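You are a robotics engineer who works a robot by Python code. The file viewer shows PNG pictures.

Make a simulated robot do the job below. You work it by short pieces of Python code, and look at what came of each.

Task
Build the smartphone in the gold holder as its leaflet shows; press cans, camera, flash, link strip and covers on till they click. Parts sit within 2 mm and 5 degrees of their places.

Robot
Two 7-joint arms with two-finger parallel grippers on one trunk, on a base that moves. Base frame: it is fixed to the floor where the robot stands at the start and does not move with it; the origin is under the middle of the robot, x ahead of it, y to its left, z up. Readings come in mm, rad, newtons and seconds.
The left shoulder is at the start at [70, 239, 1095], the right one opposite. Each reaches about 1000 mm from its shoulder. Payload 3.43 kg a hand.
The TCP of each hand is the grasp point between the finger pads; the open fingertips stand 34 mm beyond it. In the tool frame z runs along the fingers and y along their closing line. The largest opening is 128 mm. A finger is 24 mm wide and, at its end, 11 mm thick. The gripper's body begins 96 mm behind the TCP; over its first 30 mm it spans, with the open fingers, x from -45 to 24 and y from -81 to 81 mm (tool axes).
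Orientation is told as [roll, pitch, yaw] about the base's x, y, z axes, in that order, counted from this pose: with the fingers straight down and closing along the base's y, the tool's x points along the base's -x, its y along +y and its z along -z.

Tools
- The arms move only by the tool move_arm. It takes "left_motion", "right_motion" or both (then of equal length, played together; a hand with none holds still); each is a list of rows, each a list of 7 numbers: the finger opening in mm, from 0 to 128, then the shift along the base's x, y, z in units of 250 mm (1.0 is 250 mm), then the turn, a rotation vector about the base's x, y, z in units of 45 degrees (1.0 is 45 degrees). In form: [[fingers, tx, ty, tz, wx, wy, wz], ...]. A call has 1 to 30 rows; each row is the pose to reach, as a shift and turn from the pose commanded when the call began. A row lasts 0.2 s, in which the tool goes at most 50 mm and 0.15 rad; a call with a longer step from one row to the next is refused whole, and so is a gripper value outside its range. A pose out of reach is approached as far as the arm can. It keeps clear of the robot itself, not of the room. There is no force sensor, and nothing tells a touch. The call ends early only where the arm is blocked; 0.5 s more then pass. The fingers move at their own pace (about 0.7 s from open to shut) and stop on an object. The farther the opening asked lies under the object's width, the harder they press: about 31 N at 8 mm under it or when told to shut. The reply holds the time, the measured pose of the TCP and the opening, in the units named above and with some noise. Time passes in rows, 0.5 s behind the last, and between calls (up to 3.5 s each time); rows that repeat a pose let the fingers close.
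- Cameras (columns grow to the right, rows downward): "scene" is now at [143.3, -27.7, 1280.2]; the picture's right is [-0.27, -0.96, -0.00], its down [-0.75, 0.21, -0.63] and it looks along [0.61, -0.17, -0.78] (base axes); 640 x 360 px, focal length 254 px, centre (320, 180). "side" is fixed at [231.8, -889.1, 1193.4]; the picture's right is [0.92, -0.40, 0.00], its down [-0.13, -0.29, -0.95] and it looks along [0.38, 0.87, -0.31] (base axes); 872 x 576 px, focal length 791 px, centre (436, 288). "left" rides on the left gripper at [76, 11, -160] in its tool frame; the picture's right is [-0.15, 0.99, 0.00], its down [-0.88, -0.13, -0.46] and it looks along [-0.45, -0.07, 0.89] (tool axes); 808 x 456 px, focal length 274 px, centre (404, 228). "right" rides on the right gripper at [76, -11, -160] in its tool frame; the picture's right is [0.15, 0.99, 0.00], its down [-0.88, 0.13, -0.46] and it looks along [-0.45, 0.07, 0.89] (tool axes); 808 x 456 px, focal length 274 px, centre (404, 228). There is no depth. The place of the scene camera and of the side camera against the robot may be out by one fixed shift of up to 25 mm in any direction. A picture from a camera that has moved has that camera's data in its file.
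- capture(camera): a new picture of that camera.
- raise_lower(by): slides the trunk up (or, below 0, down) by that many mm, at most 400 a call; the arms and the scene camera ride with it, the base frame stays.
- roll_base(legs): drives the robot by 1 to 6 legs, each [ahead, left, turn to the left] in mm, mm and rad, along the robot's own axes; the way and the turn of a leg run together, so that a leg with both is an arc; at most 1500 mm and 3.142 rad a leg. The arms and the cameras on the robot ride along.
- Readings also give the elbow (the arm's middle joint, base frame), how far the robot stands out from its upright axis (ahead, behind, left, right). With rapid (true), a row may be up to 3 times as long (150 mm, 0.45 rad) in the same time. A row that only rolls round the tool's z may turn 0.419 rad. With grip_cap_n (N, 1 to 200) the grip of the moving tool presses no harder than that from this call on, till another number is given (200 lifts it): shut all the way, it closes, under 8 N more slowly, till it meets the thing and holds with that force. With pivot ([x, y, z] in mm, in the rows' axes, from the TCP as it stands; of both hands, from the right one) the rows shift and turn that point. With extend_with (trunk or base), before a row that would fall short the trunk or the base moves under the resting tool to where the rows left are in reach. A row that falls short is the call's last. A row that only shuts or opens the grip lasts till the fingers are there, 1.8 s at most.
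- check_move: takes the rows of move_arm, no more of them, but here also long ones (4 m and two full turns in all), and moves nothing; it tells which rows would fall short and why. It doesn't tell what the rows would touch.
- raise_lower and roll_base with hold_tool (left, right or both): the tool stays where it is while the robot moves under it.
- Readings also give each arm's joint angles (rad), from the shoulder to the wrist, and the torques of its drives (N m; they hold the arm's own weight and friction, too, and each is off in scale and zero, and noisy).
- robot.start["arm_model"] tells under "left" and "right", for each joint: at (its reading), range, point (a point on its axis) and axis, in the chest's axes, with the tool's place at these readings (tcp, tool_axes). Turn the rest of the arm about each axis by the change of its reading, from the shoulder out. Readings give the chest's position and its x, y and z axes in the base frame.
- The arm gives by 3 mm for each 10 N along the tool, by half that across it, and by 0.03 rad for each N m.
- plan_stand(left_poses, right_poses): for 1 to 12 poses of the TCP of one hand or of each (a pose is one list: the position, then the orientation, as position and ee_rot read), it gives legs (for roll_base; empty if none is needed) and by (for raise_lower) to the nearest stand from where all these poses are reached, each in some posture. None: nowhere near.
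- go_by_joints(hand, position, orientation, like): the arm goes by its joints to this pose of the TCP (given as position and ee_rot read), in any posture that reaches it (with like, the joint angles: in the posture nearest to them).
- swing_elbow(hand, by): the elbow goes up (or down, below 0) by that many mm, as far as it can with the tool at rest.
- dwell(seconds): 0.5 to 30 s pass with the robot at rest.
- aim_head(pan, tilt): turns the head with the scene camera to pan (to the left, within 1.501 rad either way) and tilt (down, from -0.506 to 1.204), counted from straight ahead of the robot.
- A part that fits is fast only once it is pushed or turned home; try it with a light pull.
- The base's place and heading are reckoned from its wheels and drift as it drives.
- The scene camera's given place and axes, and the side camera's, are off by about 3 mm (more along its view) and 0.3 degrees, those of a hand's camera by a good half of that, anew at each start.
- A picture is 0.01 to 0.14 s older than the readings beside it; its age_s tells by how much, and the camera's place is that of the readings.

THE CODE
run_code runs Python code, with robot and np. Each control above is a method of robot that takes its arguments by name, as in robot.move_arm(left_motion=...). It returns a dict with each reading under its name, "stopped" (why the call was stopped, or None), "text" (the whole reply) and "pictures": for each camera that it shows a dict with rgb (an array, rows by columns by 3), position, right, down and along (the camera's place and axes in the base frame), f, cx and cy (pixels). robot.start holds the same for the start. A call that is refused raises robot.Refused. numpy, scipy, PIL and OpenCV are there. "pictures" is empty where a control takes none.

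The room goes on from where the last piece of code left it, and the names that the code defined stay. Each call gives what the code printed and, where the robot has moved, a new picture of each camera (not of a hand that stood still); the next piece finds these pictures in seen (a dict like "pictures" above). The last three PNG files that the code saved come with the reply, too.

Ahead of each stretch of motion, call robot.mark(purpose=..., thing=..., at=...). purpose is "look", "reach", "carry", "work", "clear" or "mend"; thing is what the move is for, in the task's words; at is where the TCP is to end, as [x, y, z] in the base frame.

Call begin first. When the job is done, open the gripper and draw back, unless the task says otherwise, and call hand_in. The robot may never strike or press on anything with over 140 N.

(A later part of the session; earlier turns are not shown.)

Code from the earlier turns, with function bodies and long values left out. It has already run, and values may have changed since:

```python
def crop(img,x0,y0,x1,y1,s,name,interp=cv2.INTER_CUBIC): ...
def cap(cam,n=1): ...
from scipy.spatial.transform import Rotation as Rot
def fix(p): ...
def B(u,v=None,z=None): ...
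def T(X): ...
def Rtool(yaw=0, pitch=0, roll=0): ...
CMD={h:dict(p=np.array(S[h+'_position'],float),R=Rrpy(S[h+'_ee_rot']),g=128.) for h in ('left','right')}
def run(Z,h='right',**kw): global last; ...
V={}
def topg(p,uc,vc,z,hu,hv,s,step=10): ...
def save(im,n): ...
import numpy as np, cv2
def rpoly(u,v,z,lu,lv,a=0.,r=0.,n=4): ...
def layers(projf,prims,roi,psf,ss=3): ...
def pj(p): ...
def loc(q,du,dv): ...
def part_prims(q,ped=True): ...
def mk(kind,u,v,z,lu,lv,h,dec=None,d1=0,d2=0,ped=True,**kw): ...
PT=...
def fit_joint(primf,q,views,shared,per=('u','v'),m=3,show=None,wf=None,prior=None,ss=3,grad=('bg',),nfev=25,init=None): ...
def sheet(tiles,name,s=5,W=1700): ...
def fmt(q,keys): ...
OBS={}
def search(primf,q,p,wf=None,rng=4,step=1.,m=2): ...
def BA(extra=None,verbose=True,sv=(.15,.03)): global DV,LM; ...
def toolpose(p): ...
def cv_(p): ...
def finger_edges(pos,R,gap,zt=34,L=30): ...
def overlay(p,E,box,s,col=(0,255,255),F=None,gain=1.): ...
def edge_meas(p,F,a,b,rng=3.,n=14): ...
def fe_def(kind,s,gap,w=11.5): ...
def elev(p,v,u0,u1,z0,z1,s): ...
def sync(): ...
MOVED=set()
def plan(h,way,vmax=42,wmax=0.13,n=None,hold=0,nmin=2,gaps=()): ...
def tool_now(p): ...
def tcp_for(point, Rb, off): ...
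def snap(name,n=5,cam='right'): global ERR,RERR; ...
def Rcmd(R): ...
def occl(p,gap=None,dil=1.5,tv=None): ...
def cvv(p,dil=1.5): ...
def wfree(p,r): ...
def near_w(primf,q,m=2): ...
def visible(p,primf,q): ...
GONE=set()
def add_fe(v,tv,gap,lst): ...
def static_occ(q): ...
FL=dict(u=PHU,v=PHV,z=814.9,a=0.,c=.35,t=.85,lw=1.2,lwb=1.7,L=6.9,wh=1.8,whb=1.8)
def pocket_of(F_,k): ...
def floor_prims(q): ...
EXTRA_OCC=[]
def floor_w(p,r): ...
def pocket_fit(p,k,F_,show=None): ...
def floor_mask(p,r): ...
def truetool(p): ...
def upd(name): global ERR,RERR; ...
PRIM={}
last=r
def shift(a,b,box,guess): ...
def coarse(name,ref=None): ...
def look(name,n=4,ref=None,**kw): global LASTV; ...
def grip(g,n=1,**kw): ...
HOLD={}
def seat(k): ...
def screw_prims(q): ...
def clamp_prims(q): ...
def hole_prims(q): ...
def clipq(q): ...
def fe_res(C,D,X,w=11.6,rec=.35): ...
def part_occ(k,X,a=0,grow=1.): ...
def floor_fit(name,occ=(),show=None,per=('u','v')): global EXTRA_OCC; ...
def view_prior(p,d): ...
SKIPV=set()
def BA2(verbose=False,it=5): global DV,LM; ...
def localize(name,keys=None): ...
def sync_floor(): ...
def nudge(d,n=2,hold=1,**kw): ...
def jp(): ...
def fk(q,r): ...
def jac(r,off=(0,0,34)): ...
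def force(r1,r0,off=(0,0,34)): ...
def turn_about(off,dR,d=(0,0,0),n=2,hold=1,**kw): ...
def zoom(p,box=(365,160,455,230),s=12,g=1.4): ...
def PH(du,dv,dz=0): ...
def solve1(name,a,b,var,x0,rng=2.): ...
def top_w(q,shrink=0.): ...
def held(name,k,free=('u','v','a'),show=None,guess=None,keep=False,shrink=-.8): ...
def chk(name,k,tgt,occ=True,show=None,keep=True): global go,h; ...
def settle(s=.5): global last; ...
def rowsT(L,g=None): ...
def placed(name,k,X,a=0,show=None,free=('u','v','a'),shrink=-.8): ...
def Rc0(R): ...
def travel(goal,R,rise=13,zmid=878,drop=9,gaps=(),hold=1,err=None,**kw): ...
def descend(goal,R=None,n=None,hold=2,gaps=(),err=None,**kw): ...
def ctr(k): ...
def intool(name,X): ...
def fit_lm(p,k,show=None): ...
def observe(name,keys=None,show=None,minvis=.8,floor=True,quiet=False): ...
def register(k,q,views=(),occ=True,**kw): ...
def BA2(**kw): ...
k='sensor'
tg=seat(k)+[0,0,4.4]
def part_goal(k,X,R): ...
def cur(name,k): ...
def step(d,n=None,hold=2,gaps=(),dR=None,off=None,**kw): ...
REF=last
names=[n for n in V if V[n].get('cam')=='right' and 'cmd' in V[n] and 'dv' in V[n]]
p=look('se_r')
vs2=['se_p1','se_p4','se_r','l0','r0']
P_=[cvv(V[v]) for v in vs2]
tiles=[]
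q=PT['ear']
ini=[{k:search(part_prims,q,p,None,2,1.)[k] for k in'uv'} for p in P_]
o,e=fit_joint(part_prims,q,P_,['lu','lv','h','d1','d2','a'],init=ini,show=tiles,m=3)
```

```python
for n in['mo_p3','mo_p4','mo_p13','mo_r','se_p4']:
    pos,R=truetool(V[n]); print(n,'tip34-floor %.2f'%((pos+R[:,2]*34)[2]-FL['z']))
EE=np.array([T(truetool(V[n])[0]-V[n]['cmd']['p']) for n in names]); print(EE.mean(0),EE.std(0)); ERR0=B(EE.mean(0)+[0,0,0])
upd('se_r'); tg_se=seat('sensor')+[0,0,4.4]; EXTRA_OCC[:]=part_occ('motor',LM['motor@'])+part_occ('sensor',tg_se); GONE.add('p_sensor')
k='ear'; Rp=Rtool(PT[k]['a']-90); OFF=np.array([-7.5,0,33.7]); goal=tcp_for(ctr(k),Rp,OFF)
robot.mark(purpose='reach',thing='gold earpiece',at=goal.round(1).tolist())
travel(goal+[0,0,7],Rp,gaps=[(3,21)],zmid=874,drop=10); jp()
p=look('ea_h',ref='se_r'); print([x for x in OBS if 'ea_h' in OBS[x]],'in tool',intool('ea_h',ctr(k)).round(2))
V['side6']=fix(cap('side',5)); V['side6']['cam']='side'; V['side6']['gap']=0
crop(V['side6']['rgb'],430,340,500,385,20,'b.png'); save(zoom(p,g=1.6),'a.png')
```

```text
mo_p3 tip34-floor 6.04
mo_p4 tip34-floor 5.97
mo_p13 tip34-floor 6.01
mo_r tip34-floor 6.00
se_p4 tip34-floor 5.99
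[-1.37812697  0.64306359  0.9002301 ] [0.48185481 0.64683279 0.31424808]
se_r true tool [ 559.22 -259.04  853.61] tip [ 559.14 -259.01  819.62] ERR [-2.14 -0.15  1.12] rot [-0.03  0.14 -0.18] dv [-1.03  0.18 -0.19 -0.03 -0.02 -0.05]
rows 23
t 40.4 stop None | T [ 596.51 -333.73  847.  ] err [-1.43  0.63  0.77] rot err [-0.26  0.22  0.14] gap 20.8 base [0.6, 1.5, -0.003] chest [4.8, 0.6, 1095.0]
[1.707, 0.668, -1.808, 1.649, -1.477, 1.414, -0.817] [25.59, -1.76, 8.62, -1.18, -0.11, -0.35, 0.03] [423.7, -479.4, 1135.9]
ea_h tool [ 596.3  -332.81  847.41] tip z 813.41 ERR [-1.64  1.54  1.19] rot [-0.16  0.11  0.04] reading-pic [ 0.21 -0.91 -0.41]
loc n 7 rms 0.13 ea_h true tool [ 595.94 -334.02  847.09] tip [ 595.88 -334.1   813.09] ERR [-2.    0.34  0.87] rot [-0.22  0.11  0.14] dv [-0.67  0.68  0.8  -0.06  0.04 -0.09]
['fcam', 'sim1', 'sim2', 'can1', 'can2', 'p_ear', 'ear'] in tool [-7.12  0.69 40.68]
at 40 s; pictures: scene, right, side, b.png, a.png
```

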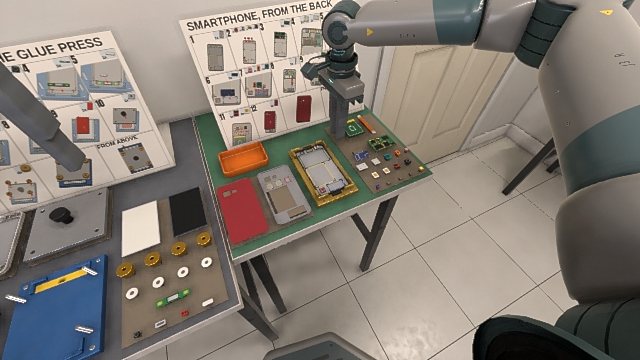

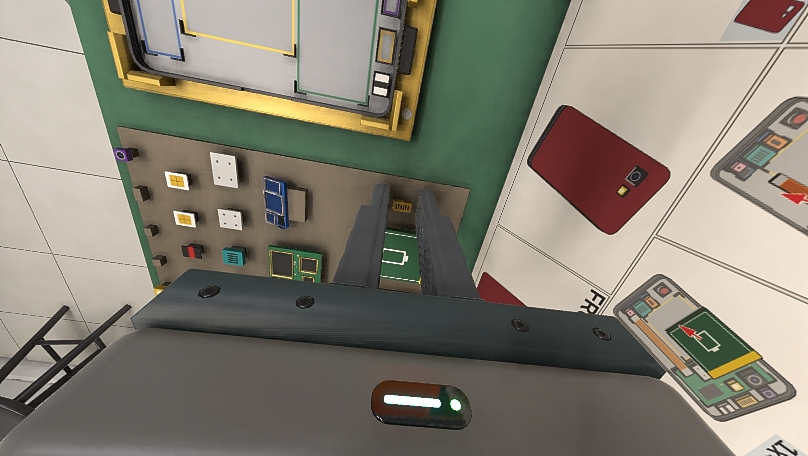

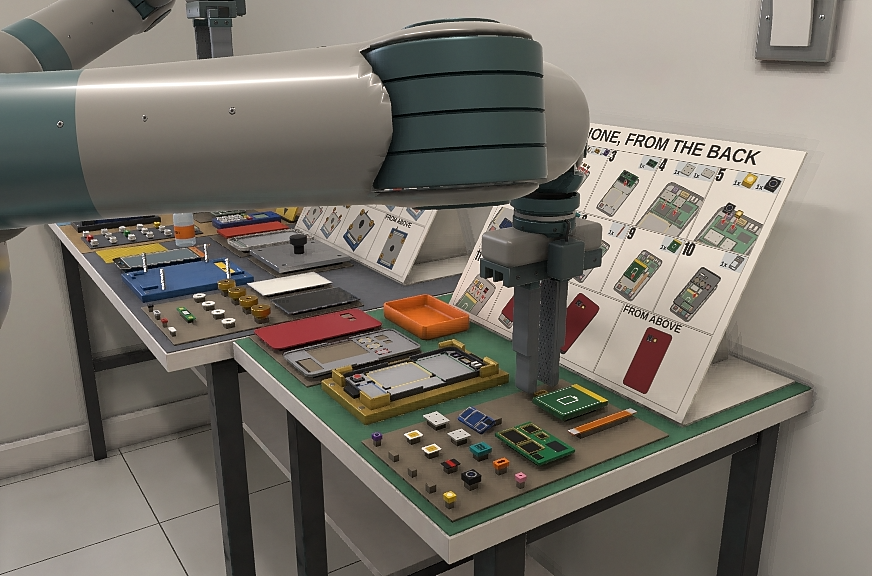

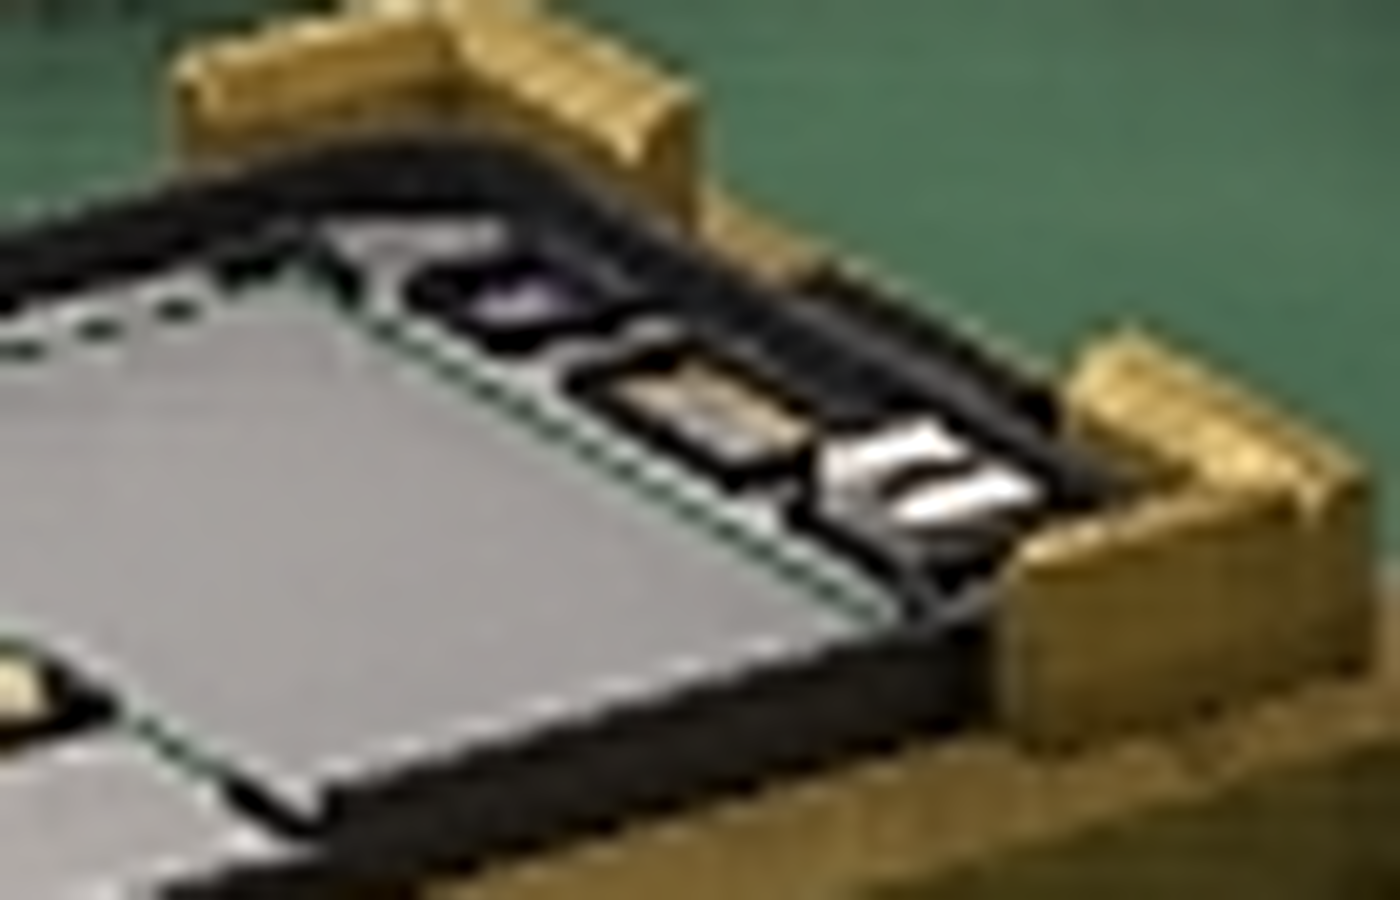

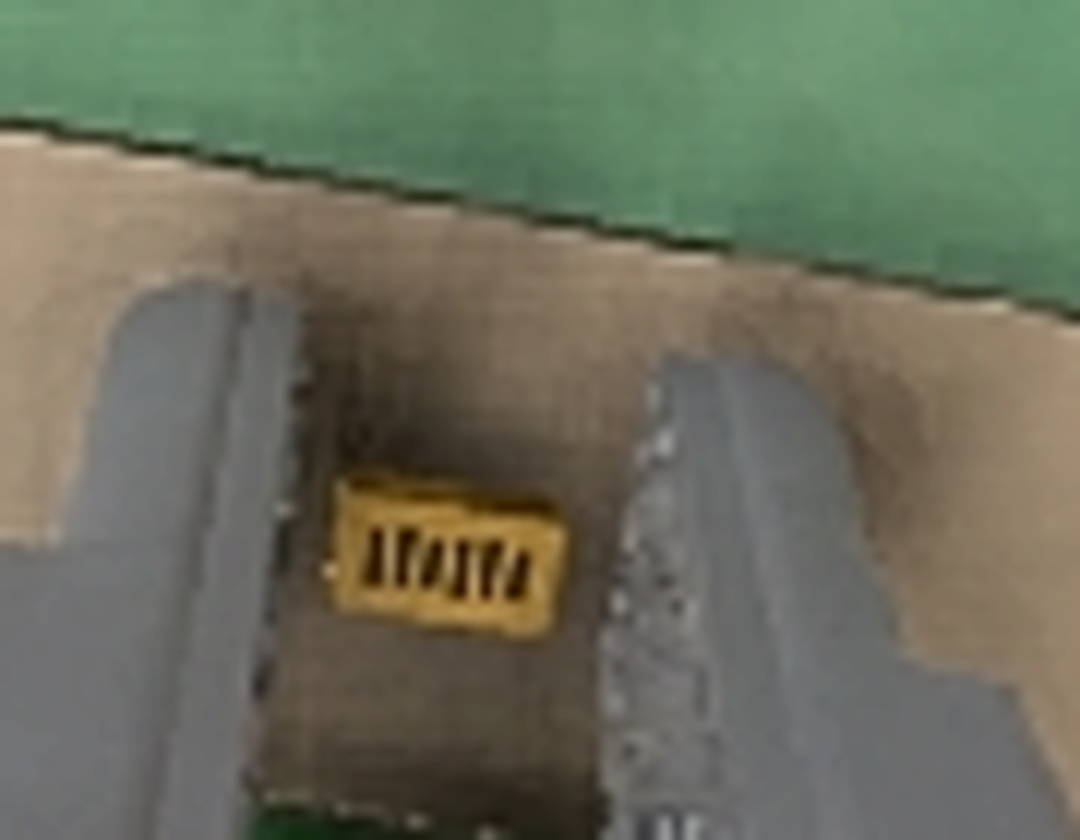

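```python
TIP=35.0; RIM=5.0
def tilt(f):
    def g(q):
        pr=f(q)
        if not q.get('rp',0) and not q.get('rr',0): return pr
        R=Rot.from_euler('xy',np.radians([q.get('rr',0),q.get('rp',0)])).as_matrix(); c=np.array([q['u'],q['v'],q['z']])
        return [(x[0],(x[1]-c)@R.T+c)+tuple(x[2:]) for x in pr]
    return g
def pose6(k,views,X,a,show=None,shrink=-1.2,free=('u','v','z','a','rp','rr')):
    q=dict(PT[k],u=X[0],v=X[1],z=X[2],a=a,pu=0,rp=0.,rr=0.); f=tilt(PRIM.get(k,part_prims)); P_=[cvv(V[v],dil=0) for v in views]
    for it in range(2):
        o,e=fit_joint(f,q,P_,list(free),per=(),wf=top_w(q,shrink),grad=('d1','body'),m=3,nfev=15,show=show if it else None,prior=dict(u=1,v=1,z=1,a=.5,rp=.3,rr=.3)); q=o[0]
    print(k,'off',(np.array([q['u'],q['v'],q['z']])-X).round(2),'yaw %.1f pitch %.1f roll %.1f'%(q['a']-a,q['rp'],q['rr']),'rms %.1f'%e); return q
tiles=[]; q=pose6('sensor',['se_r','ea_h','side6'],tg_se,FL['a'],tiles)
placed('ea_h','sensor',tg_se,FL['a']); placed('side6','sensor',tg_se,FL['a'])
sheet(tiles+[V['ea_h']['rgb'][0:130,355:430]],'a.png',10)
crop(V['ea_h']['rgb'],600,90,808,430,4.5,'b.png',cv2.INTER_LANCZOS4);
```

```text
sensor off [ 0.28 -0.16 -0.02] yaw -0.4 pitch 0.8 roll 1.6 rms 8.8
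placed sensor off seat [ 0.27 -0.13  0.  ] yaw -0.47 rms 10.4
placed sensor off seat [ 0.5  -0.37  0.  ] yaw -3.47 rms 3.3
at 40 s; pictures: a.png, b.png
```

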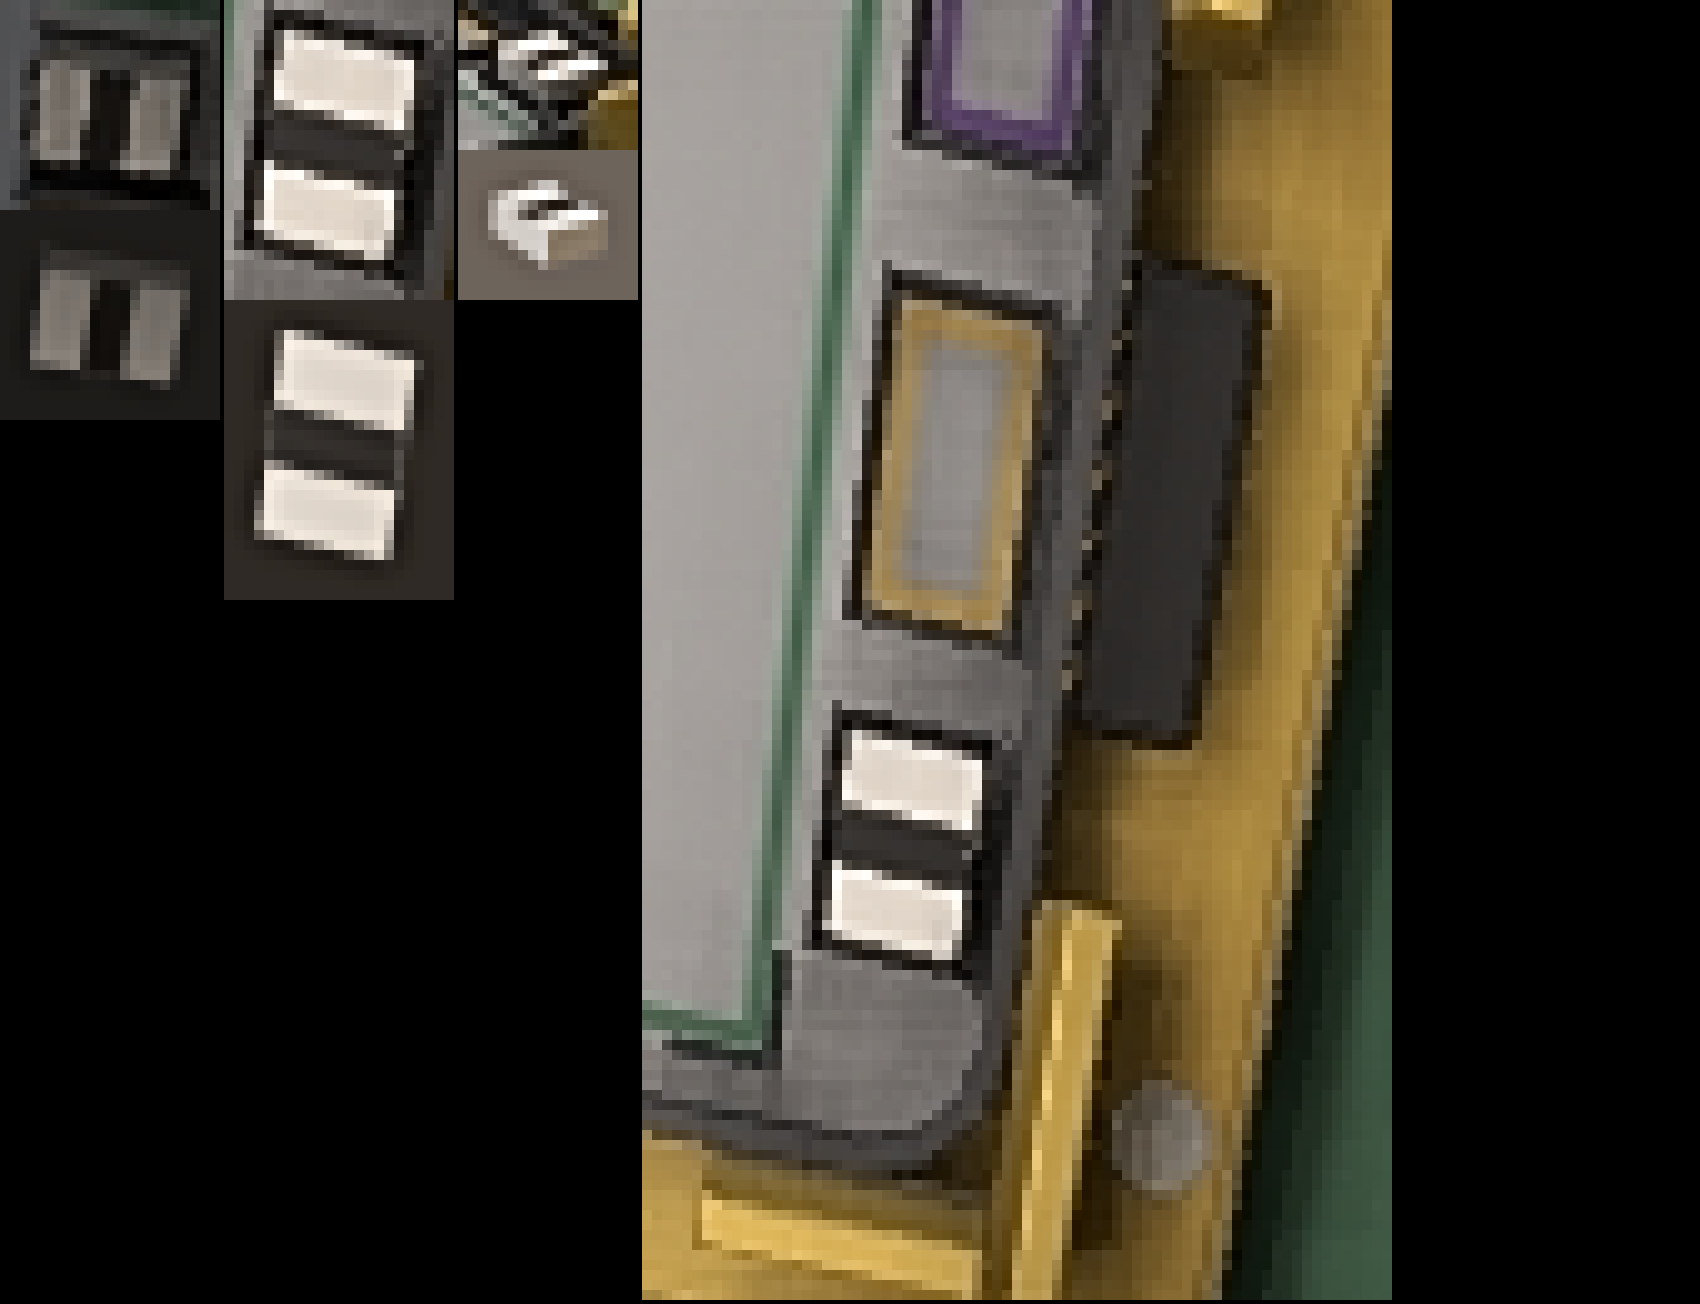

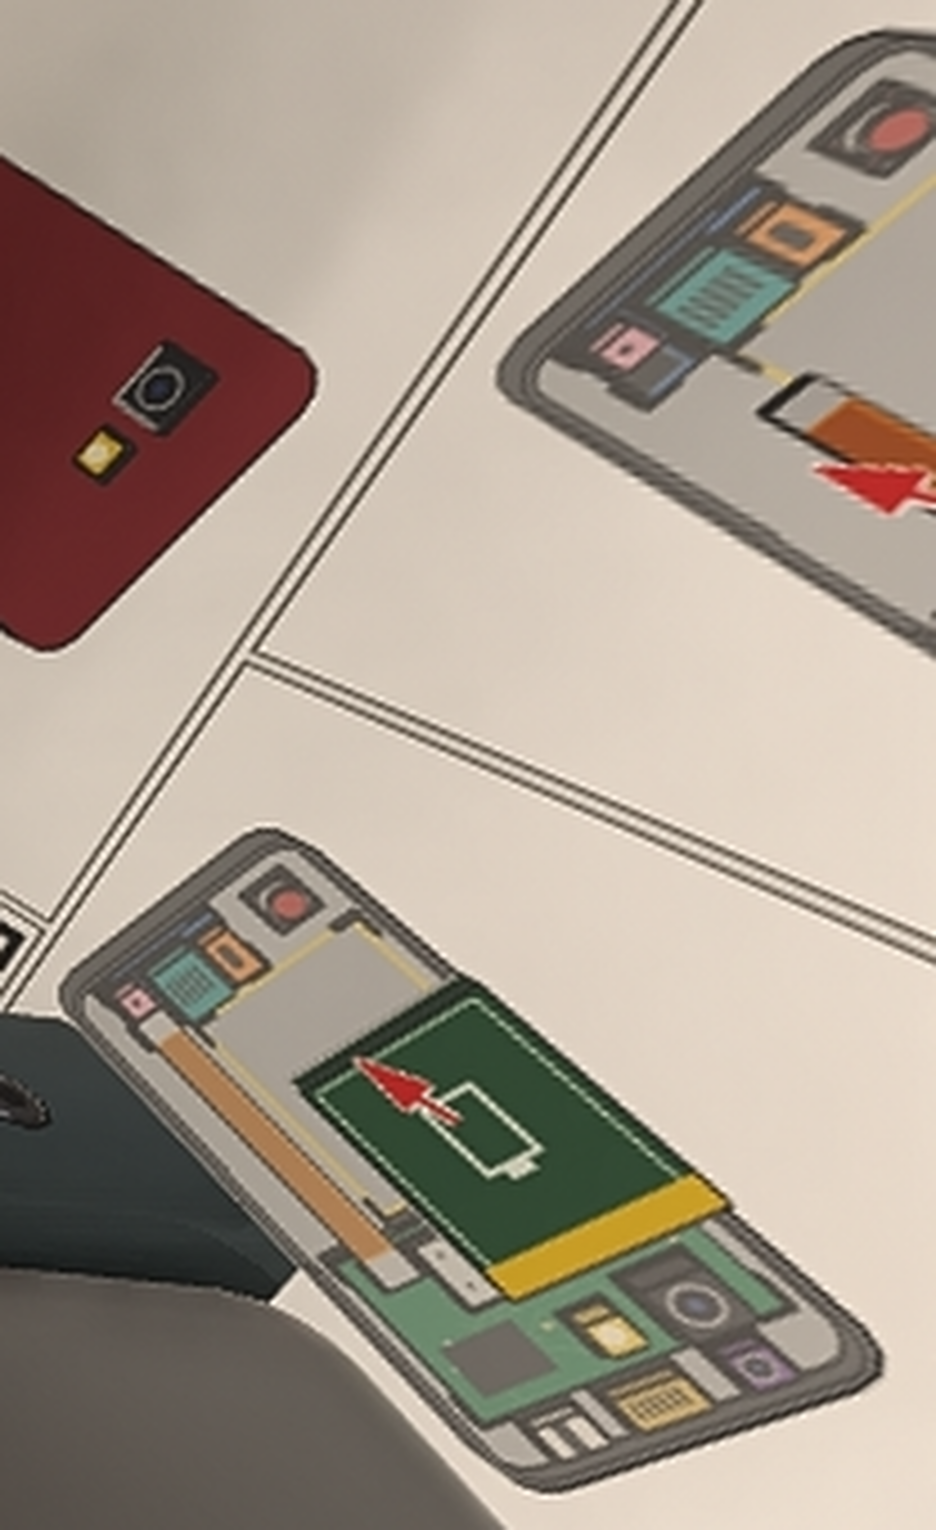

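```python
register('sensor',dict(q,rp=0,rr=0,z=tg_se[2]),['se_r','ea_h'],occ=False)
def ear_prims(q):
    return part_prims(dict(q,dec=None))+[('d1',rpoly(*loc(q,0,(i-2.5)*q['d2']),q['z'],q['d1'],q['bw'],q['a'])) for i in range(6)]
e0=PT['ear']; PT['ear']=dict(e0,lu=8.05,lv=15.,a=e0['a']-90,d1=4.1,d2=2.,bw=1.); PRIM['ear']=ear_prims; q=PT['ear']
vs2=['se_p1','se_p4','se_r','ea_h']; P_=[cvv(V[v]) for v in vs2]; tiles=[]
o,e=fit_joint(ear_prims,q,P_,['lu','lv','h','d1','d2','bw','a'],show=tiles,m=3,wf=near_w(ear_prims,q,2)); print(fmt(o[0],['lu','lv','h','d1','d2','bw','a']),[fmt(a,'uv') for a in o],e)
q.update({s:o[0][s] for s in['lu','lv','h','d1','d2','bw','a']}); OBS['ear'].update({v:pj(p)([a['u'],a['v'],a['z']]) for v,p,a in zip(vs2,P_,o)})
SKIPV|={'mo_d','mo_p5','mo_p6','mo_p7','mo_p8','mo_p9','mo_p10','mo_p11','mo_p12','se_p3'}
BA2(); 
for n in['mo_p3','mo_p4','mo_p13','mo_r','se_p4']:
    pos,R=truetool(V[n]); print('%.2f'%((pos+R[:,2]*34)[2]-FL['z']),end=' ')
localize('ea_h'); print(LM['ear'],LM['sensor@']-seat('sensor'),LM['motor@']-seat('motor'),LM['sim1'],LM['fcam'])
k='ear'; Rp=Rtool(PT[k]['a']); OFF=np.array([-7.5,0,33.8]); goal=tcp_for(ctr(k),Rp,OFF)
descend(goal,Rp); p=look('ea_d'); print('in tool',intool('ea_d',ctr(k)).round(2))
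```

```text
{'sensor@': (0.16, 0.01)}
{'sensor@': (-0.02, 0.02)}
lu=8.12 lv=15.06 h=3.86 d1=4.01 d2=1.90 bw=1.73 a=-88.24 ['u=596.77 v=-341.22', 'u=596.86 v=-341.21', 'u=596.84 v=-341.22', 'u=596.53 v=-341.25'] 8.439192084908708
right [ 0.51 -0.38 -0.03 -0.03  0.17  0.17] [0.17 0.19 0.26 0.04 0.04 0.05] floor u=500.57 v=-238.85 z=813.39
l0 24 0.13 [ 0.09 -0.05 -0.05 -0.02 -0.01  0.  ] [('motor', [0.4, -0.1])]
side0 19 0.12 [0. 0. 0. 0. 0. 0.] [('m_sim2', [0.5, 0.1])]
6.20 6.13 6.17 6.15 6.11 loc n 8 rms 0.03 ea_h true tool [ 596.09 -333.91  847.13] tip [ 596.01 -333.98  813.13] ERR [-1.85  0.45  0.9 ] rot [-0.21  0.13  0.13] dv [-0.41  0.65  0.73 -0.05  0.01 -0.09]
[ 596.68537528 -341.00646385  806.76290621] [ 0.28564192 -0.15535588  4.70042129] [0.01409047 0.2345139  4.09631235] [ 428.77509263 -380.6802189   810.21635382] [ 396.4259313  -334.60261871  813.68721402]
step [ 0.37  0.4  -6.56]
t 41.6 stop None | T [ 596.87 -333.38  840.2 ] err [-1.44  0.58  0.54] rot err [-0.39  0.36  0.25] gap 20.8 base [0.6, 1.5, -0.003] chest [4.7, 0.7, 1095.0]
ea_d tool [ 597.58 -333.38  839.86] tip z 805.86 ERR [-0.73  0.58  0.2 ] rot [-0.32  0.24  0.27] reading-pic [-0.71 -0.    0.34]
loc n 8 rms 0.03 ea_d true tool [ 596.7  -333.64  840.35] tip [ 596.6  -333.72  806.35] ERR [-1.61  0.32  0.69] rot [-0.34  0.29  0.25] dv [-0.75  0.3  -0.39 -0.   -0.05 -0.01]
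in tool [-7.29 -0.16 33.6 ]
at 42 s; pictures: scene, right, side
```

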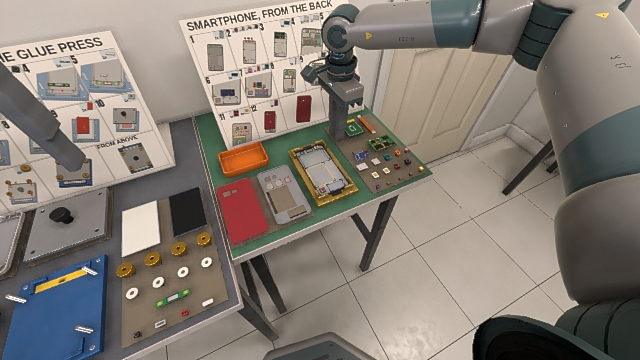

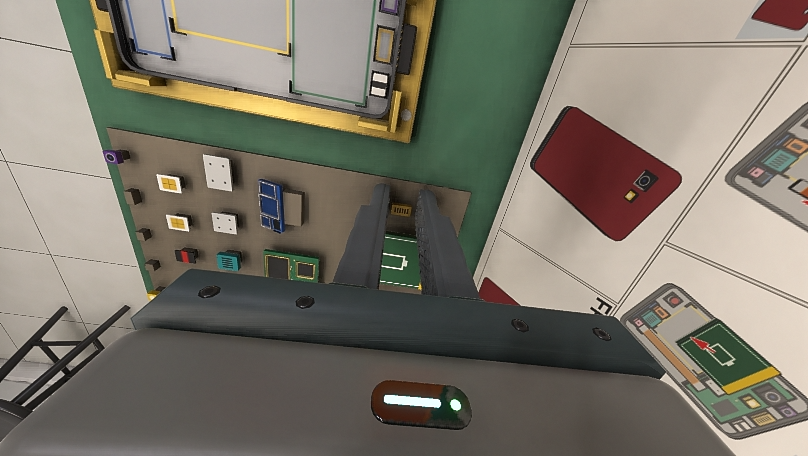

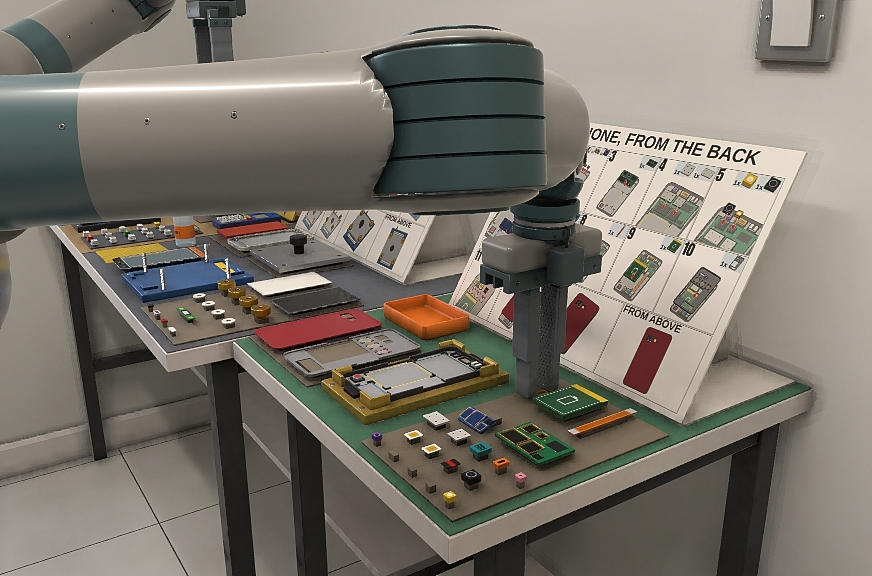

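```python
TIP=35.15; MOVED.add(k)
step([0,0,.58],n=1,hold=2,gaps=[(2,0)],grip_cap_n=4); jp()
p=look('ea_g'); g=intool('ea_g',ctr(k)); print('in tool',g.round(2)); tiles=[]; HOLD[k]=dict(da=0.)
held('ea_g',k,guess=[g[0],0,g[2]],show=tiles); sheet(tiles+[zoom(p,s=1,g=1.8)],'a.png',12)
```

```text
step [0.   0.   0.58]
t 42.6 stop None | T [ 596.42 -333.61  840.4 ] err [-1.88  0.35  0.16] rot err [0.01 0.31 0.2 ] gap 14.7 base [0.6, 1.5, -0.003] chest [4.7, 0.7, 1095.0]
[1.696, 0.67, -1.806, 1.648, -1.482, 1.403, -0.817] [26.63, -0.53, 9.52, -1.29, 0.02, -0.18, 0.09] [424.2, -481.9, 1132.9]
ea_g tool [ 595.57 -333.44  839.77] tip z 805.78 ERR [-2.73  0.52 -0.47] rot [0.11 0.32 0.15] reading-pic [ 0.85 -0.17  0.63]
loc n 7 rms 0.03 ea_g true tool [ 596.54 -333.7   840.97] tip [ 596.45 -333.56  806.97] ERR [-1.77  0.26  0.73] rot [0.03 0.28 0.14] dv [ 0.84  0.66 -0.89 -0.08  0.02  0.02]
in tool [-7.45  0.   34.18]
held ear tool off [-8.26  0.16 34.17] da 0.49 rms 6.8 at [ 596.86 -341.8   806.76] yaw -87.73
at 43 s; pictures: scene, right, side, a.png
```

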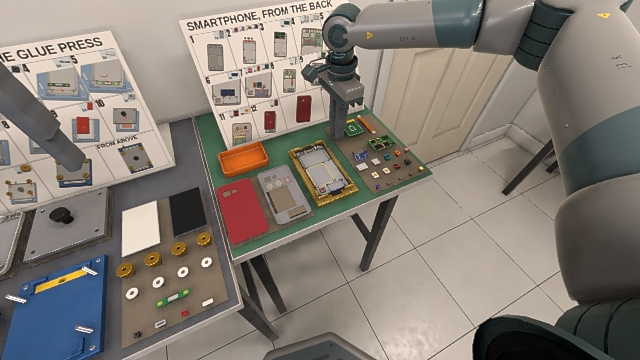

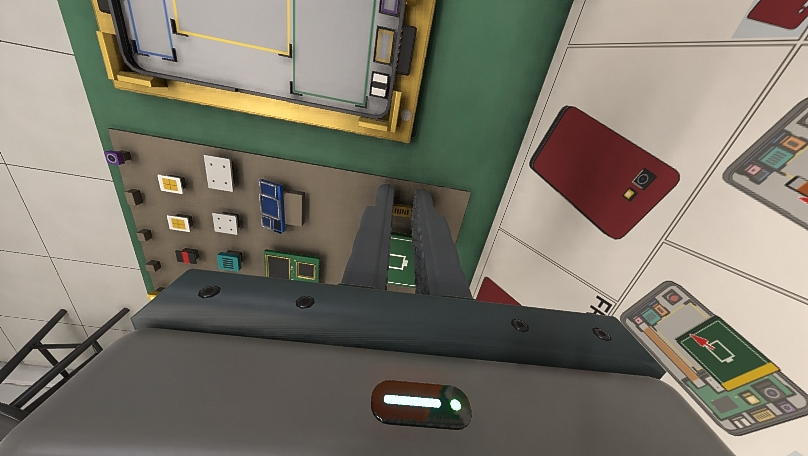

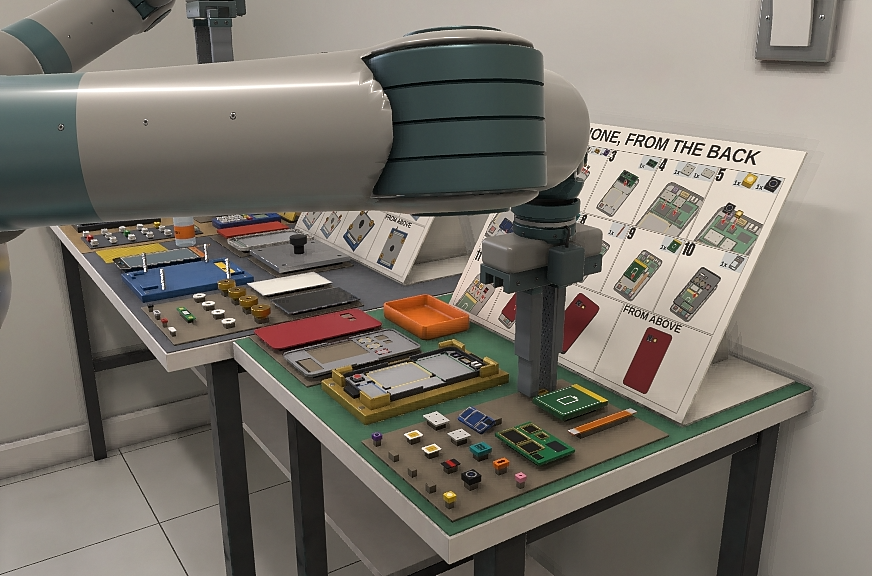

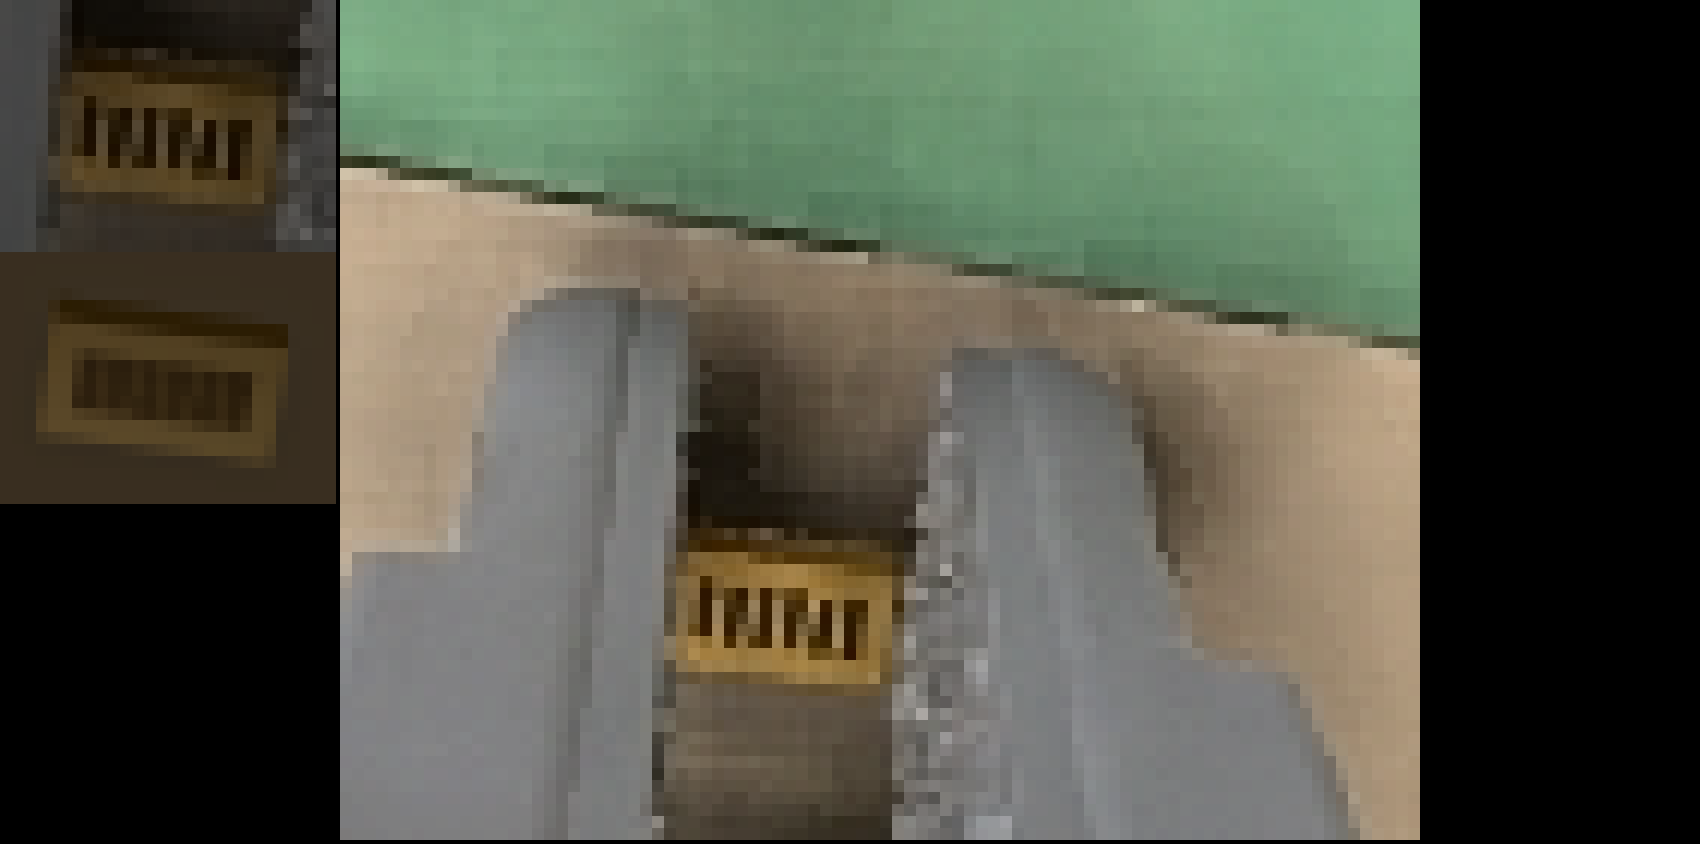

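```python
def sidecap(name,n=4):
    V[name]=fix(cap('side',n)); V[name]['cam']='side'; V[name]['gap']=last['right_finger_gap']; return V[name]
sidecap('side7'); PT['ear']['bw']=1.05
tiles=[]
for nm in['ea_d','ea_g']:
    p=cvv(V[nm],dil=0); X=HOLD[k]['X'] if nm=='ea_g' else ctr(k); q=dict(PT[k],u=X[0],v=X[1],z=X[2],rr=0.,rp=0.,h=4.4); f=tilt(ear_prims)
    o,e=fit_joint(f,q,[p],['u','v','rr','a'],per=(),wf=near_w(f,q,1),grad=('bg','body'),show=tiles,prior=dict(rr=.2)); print(nm,fmt(o[0],['u','v','rr','a']),e)
sheet(tiles+[np.clip(V[s]['rgb'][380:405,522:560]*1.5,0,255).astype(np.uint8) for s in('side0','side7')],'a.png',18)
```

```text
ea_d u=596.67 v=-341.03 rr=0.50 a=-87.88 6.03656727724542
ea_g u=596.87 v=-341.81 rr=0.38 a=-87.41 4.208806160398054
at 43 s; pictures: a.png
```

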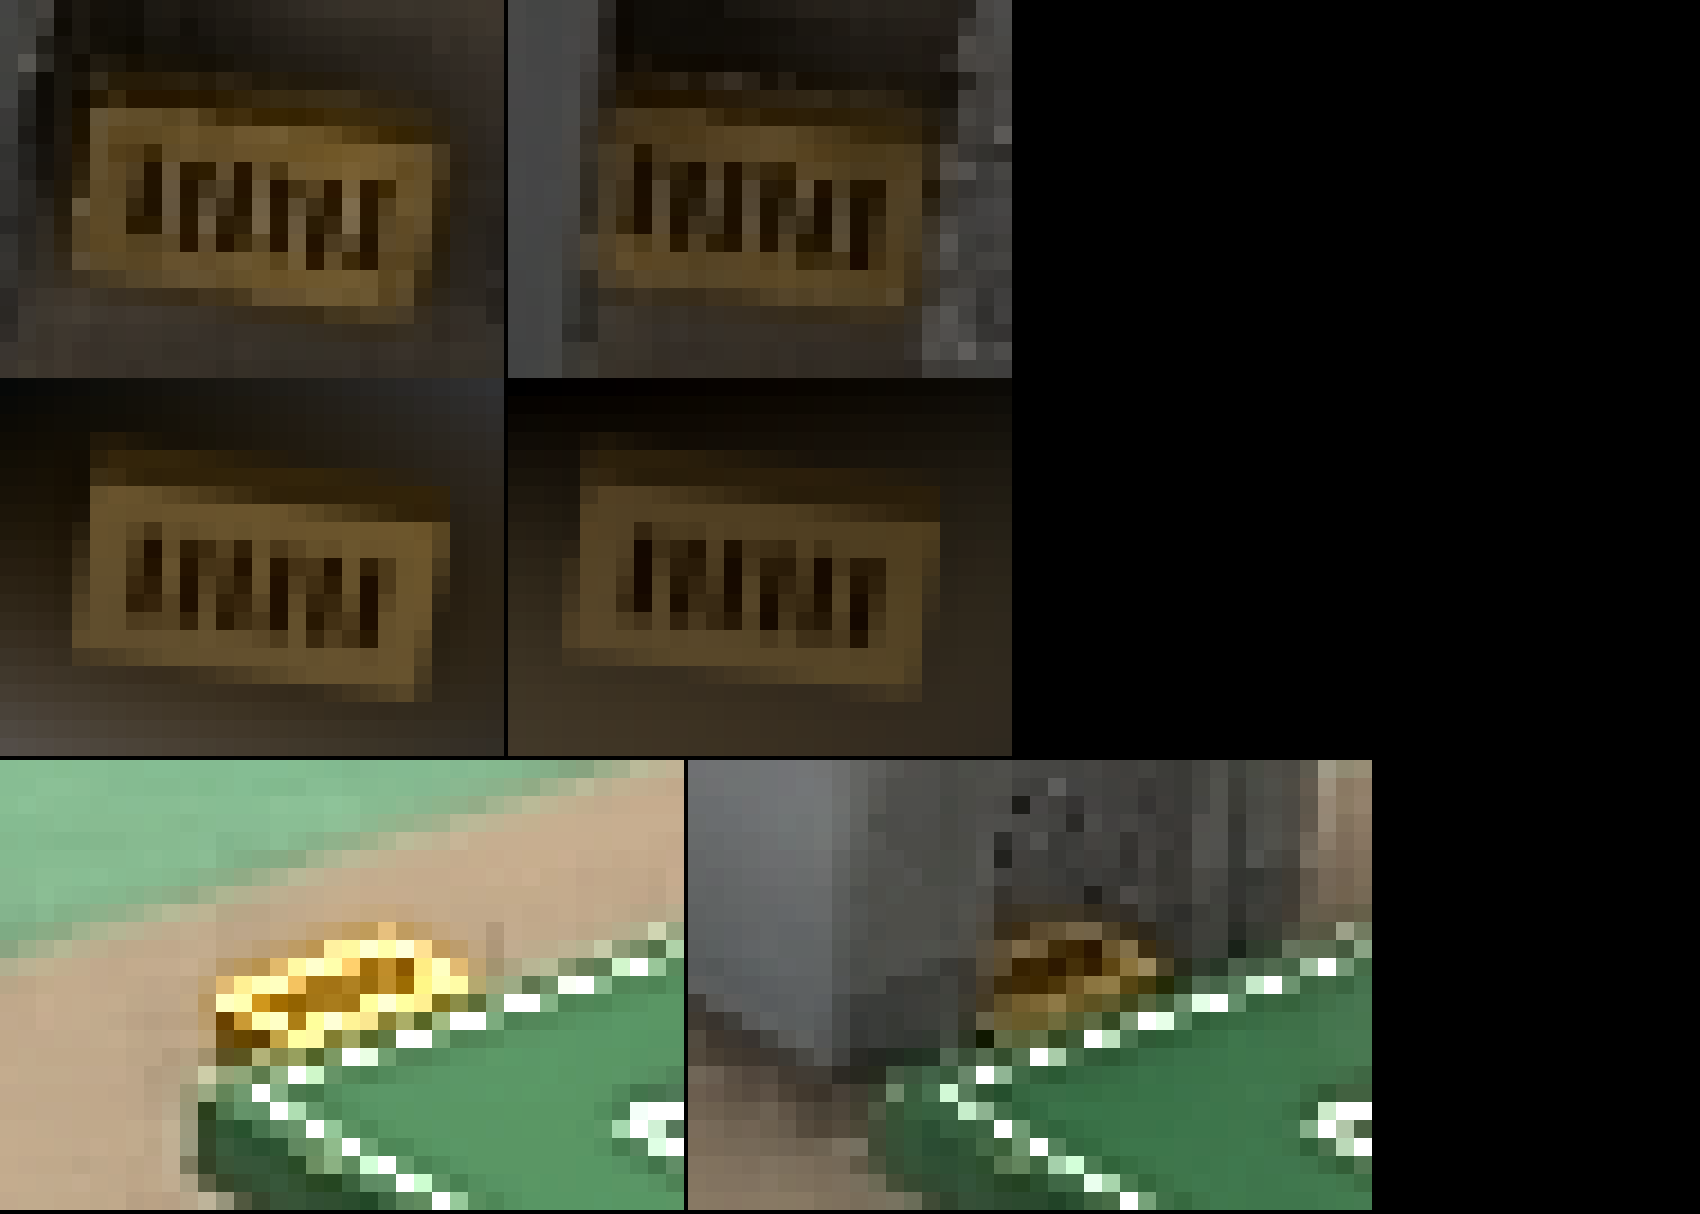

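```python
def sideview(name,tv):
    p=cv_(V[name]); pp=dict(V[name]); pos,R=truetool(V[tv]); F=pj(p); H,W=p['rgb'].shape[:2]; g=V[name]['gap']; M=np.zeros((H*2,W*2),np.uint8)
    camy=((np.asarray(p['position'])-pos)@R)[1]; s=np.sign(camy)
    P=np.array([[x,y,z] for x in(-12,12) for y in(s*g/2,s*(g/2+11.5)) for z in(-60,TIP)],float)
    cv2.fillConvexPoly(M,cv2.convexHull(np.round((F(T(pos+P@R.T))*2-.5)*8).astype(np.int32)),255,cv2.LINE_8,3)
    p['free']=1-cv2.resize(cv2.dilate(M,np.ones((3,3),np.uint8)),(W,H),interpolation=cv2.INTER_AREA)/255.; return p
tiles=[]; bat=[('a',rpoly(599.5,-384.5,814.2,64,50))]
for nm,p in[('side0',cvv(V['side0'])),('side6',sideview('side6','ea_h')),('side7',sideview('side7','ea_g'))]:
    _,M=layers(pj(p),bat,(500,370,580,420),(.3,0,1),2); p['free'][370:420,500:580]*=1-M[1]
    q=dict(PT[k],h=4.4,z=PT[k]['z']+(.7 if nm=='side7' else 0))
    o,e=fit_joint(ear_prims,q,[p],['u','z'],per=(),wf=top_w(q,-1.5),grad=(),show=tiles); print(nm,fmt(o[0],'uvz'),e)
sheet(tiles,'a.png',18)
```

```text
side0 u=596.99 v=-341.01 z=806.68 5.843786710387401
side6 u=597.11 v=-341.01 z=806.68 2.775775800962356
side7 u=597.43 v=-341.01 z=807.58 2.3743843781913574
at 43 s; pictures: a.png
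```

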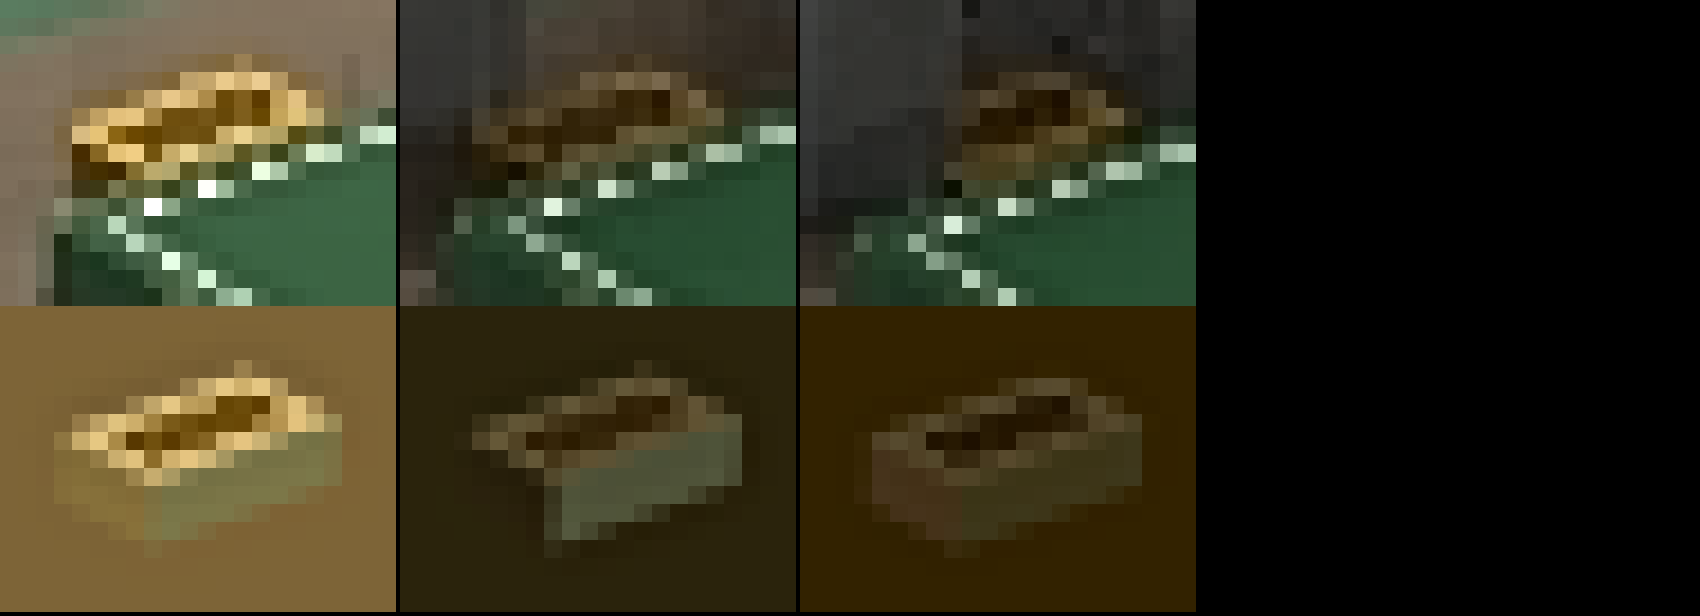

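```python
robot.mark(purpose='mend',thing='gold earpiece',at=CMD['right']['p'].round(1).tolist())
Z=np.zeros((2,7)); Z[:,0]=[18.5,0]; run(Z,grip_cap_n=4); jp()
p=look('ea_g2'); sidecap('side8'); tiles=[]
g=intool('ea_g2',ctr(k)); print('in tool',g.round(2)); held('ea_g2',k,guess=[g[0],0,g[2]],show=tiles)
ps=sideview('side8','ea_g2'); _,M=layers(pj(ps),bat,(500,370,580,420),(.3,0,1),2); ps['free'][370:420,500:580]*=1-M[1]
q=dict(PT[k],h=4.4,v=HOLD[k]['X'][1]); o,e=fit_joint(ear_prims,q,[ps],['u','z'],per=(),wf=top_w(q,-1.5),grad=(),show=tiles); print(fmt(o[0],'uvz'),e)
sheet(tiles+[zoom(p,s=1,g=1.8)],'a.png',12)
```

```text
t 44.0 stop None | T [ 596.3  -333.18  840.6 ] err [-2.01  0.78  0.36] rot err [-0.1   0.31  0.2 ] gap 14.7 base [0.6, 1.5, -0.003] chest [4.8, 0.7, 1095.0]
[1.696, 0.668, -1.806, 1.648, -1.484, 1.405, -0.815] [25.98, -0.3, 9.01, -1.27, 0.05, -0.22, 0.06] [426.1, -480.8, 1132.1]
ea_g2 tool [ 596.63 -332.68  841.44] tip z 807.44 ERR [-1.67  1.27  1.19] rot [-0.07  0.21  0.1 ] reading-pic [-0.34 -0.5  -0.84]
loc n 7 rms 0.02 ea_g2 true tool [ 596.38 -333.25  841.33] tip [ 596.31 -333.18  807.33] ERR [-1.93  0.71  1.09] rot [-0.09  0.25  0.12] dv [-0.26  0.37  0.32 -0.01 -0.03 -0.04]
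in tool [-7.84  0.14 34.55]
held ear tool off [-8.43  0.09 34.55] da -0.07 rms 3.6 at [ 596.66 -341.6   806.76] yaw -88.31
u=597.12 v=-341.60 z=806.88 2.4616271034351866
at 44 s; pictures: scene, side, a.png
```

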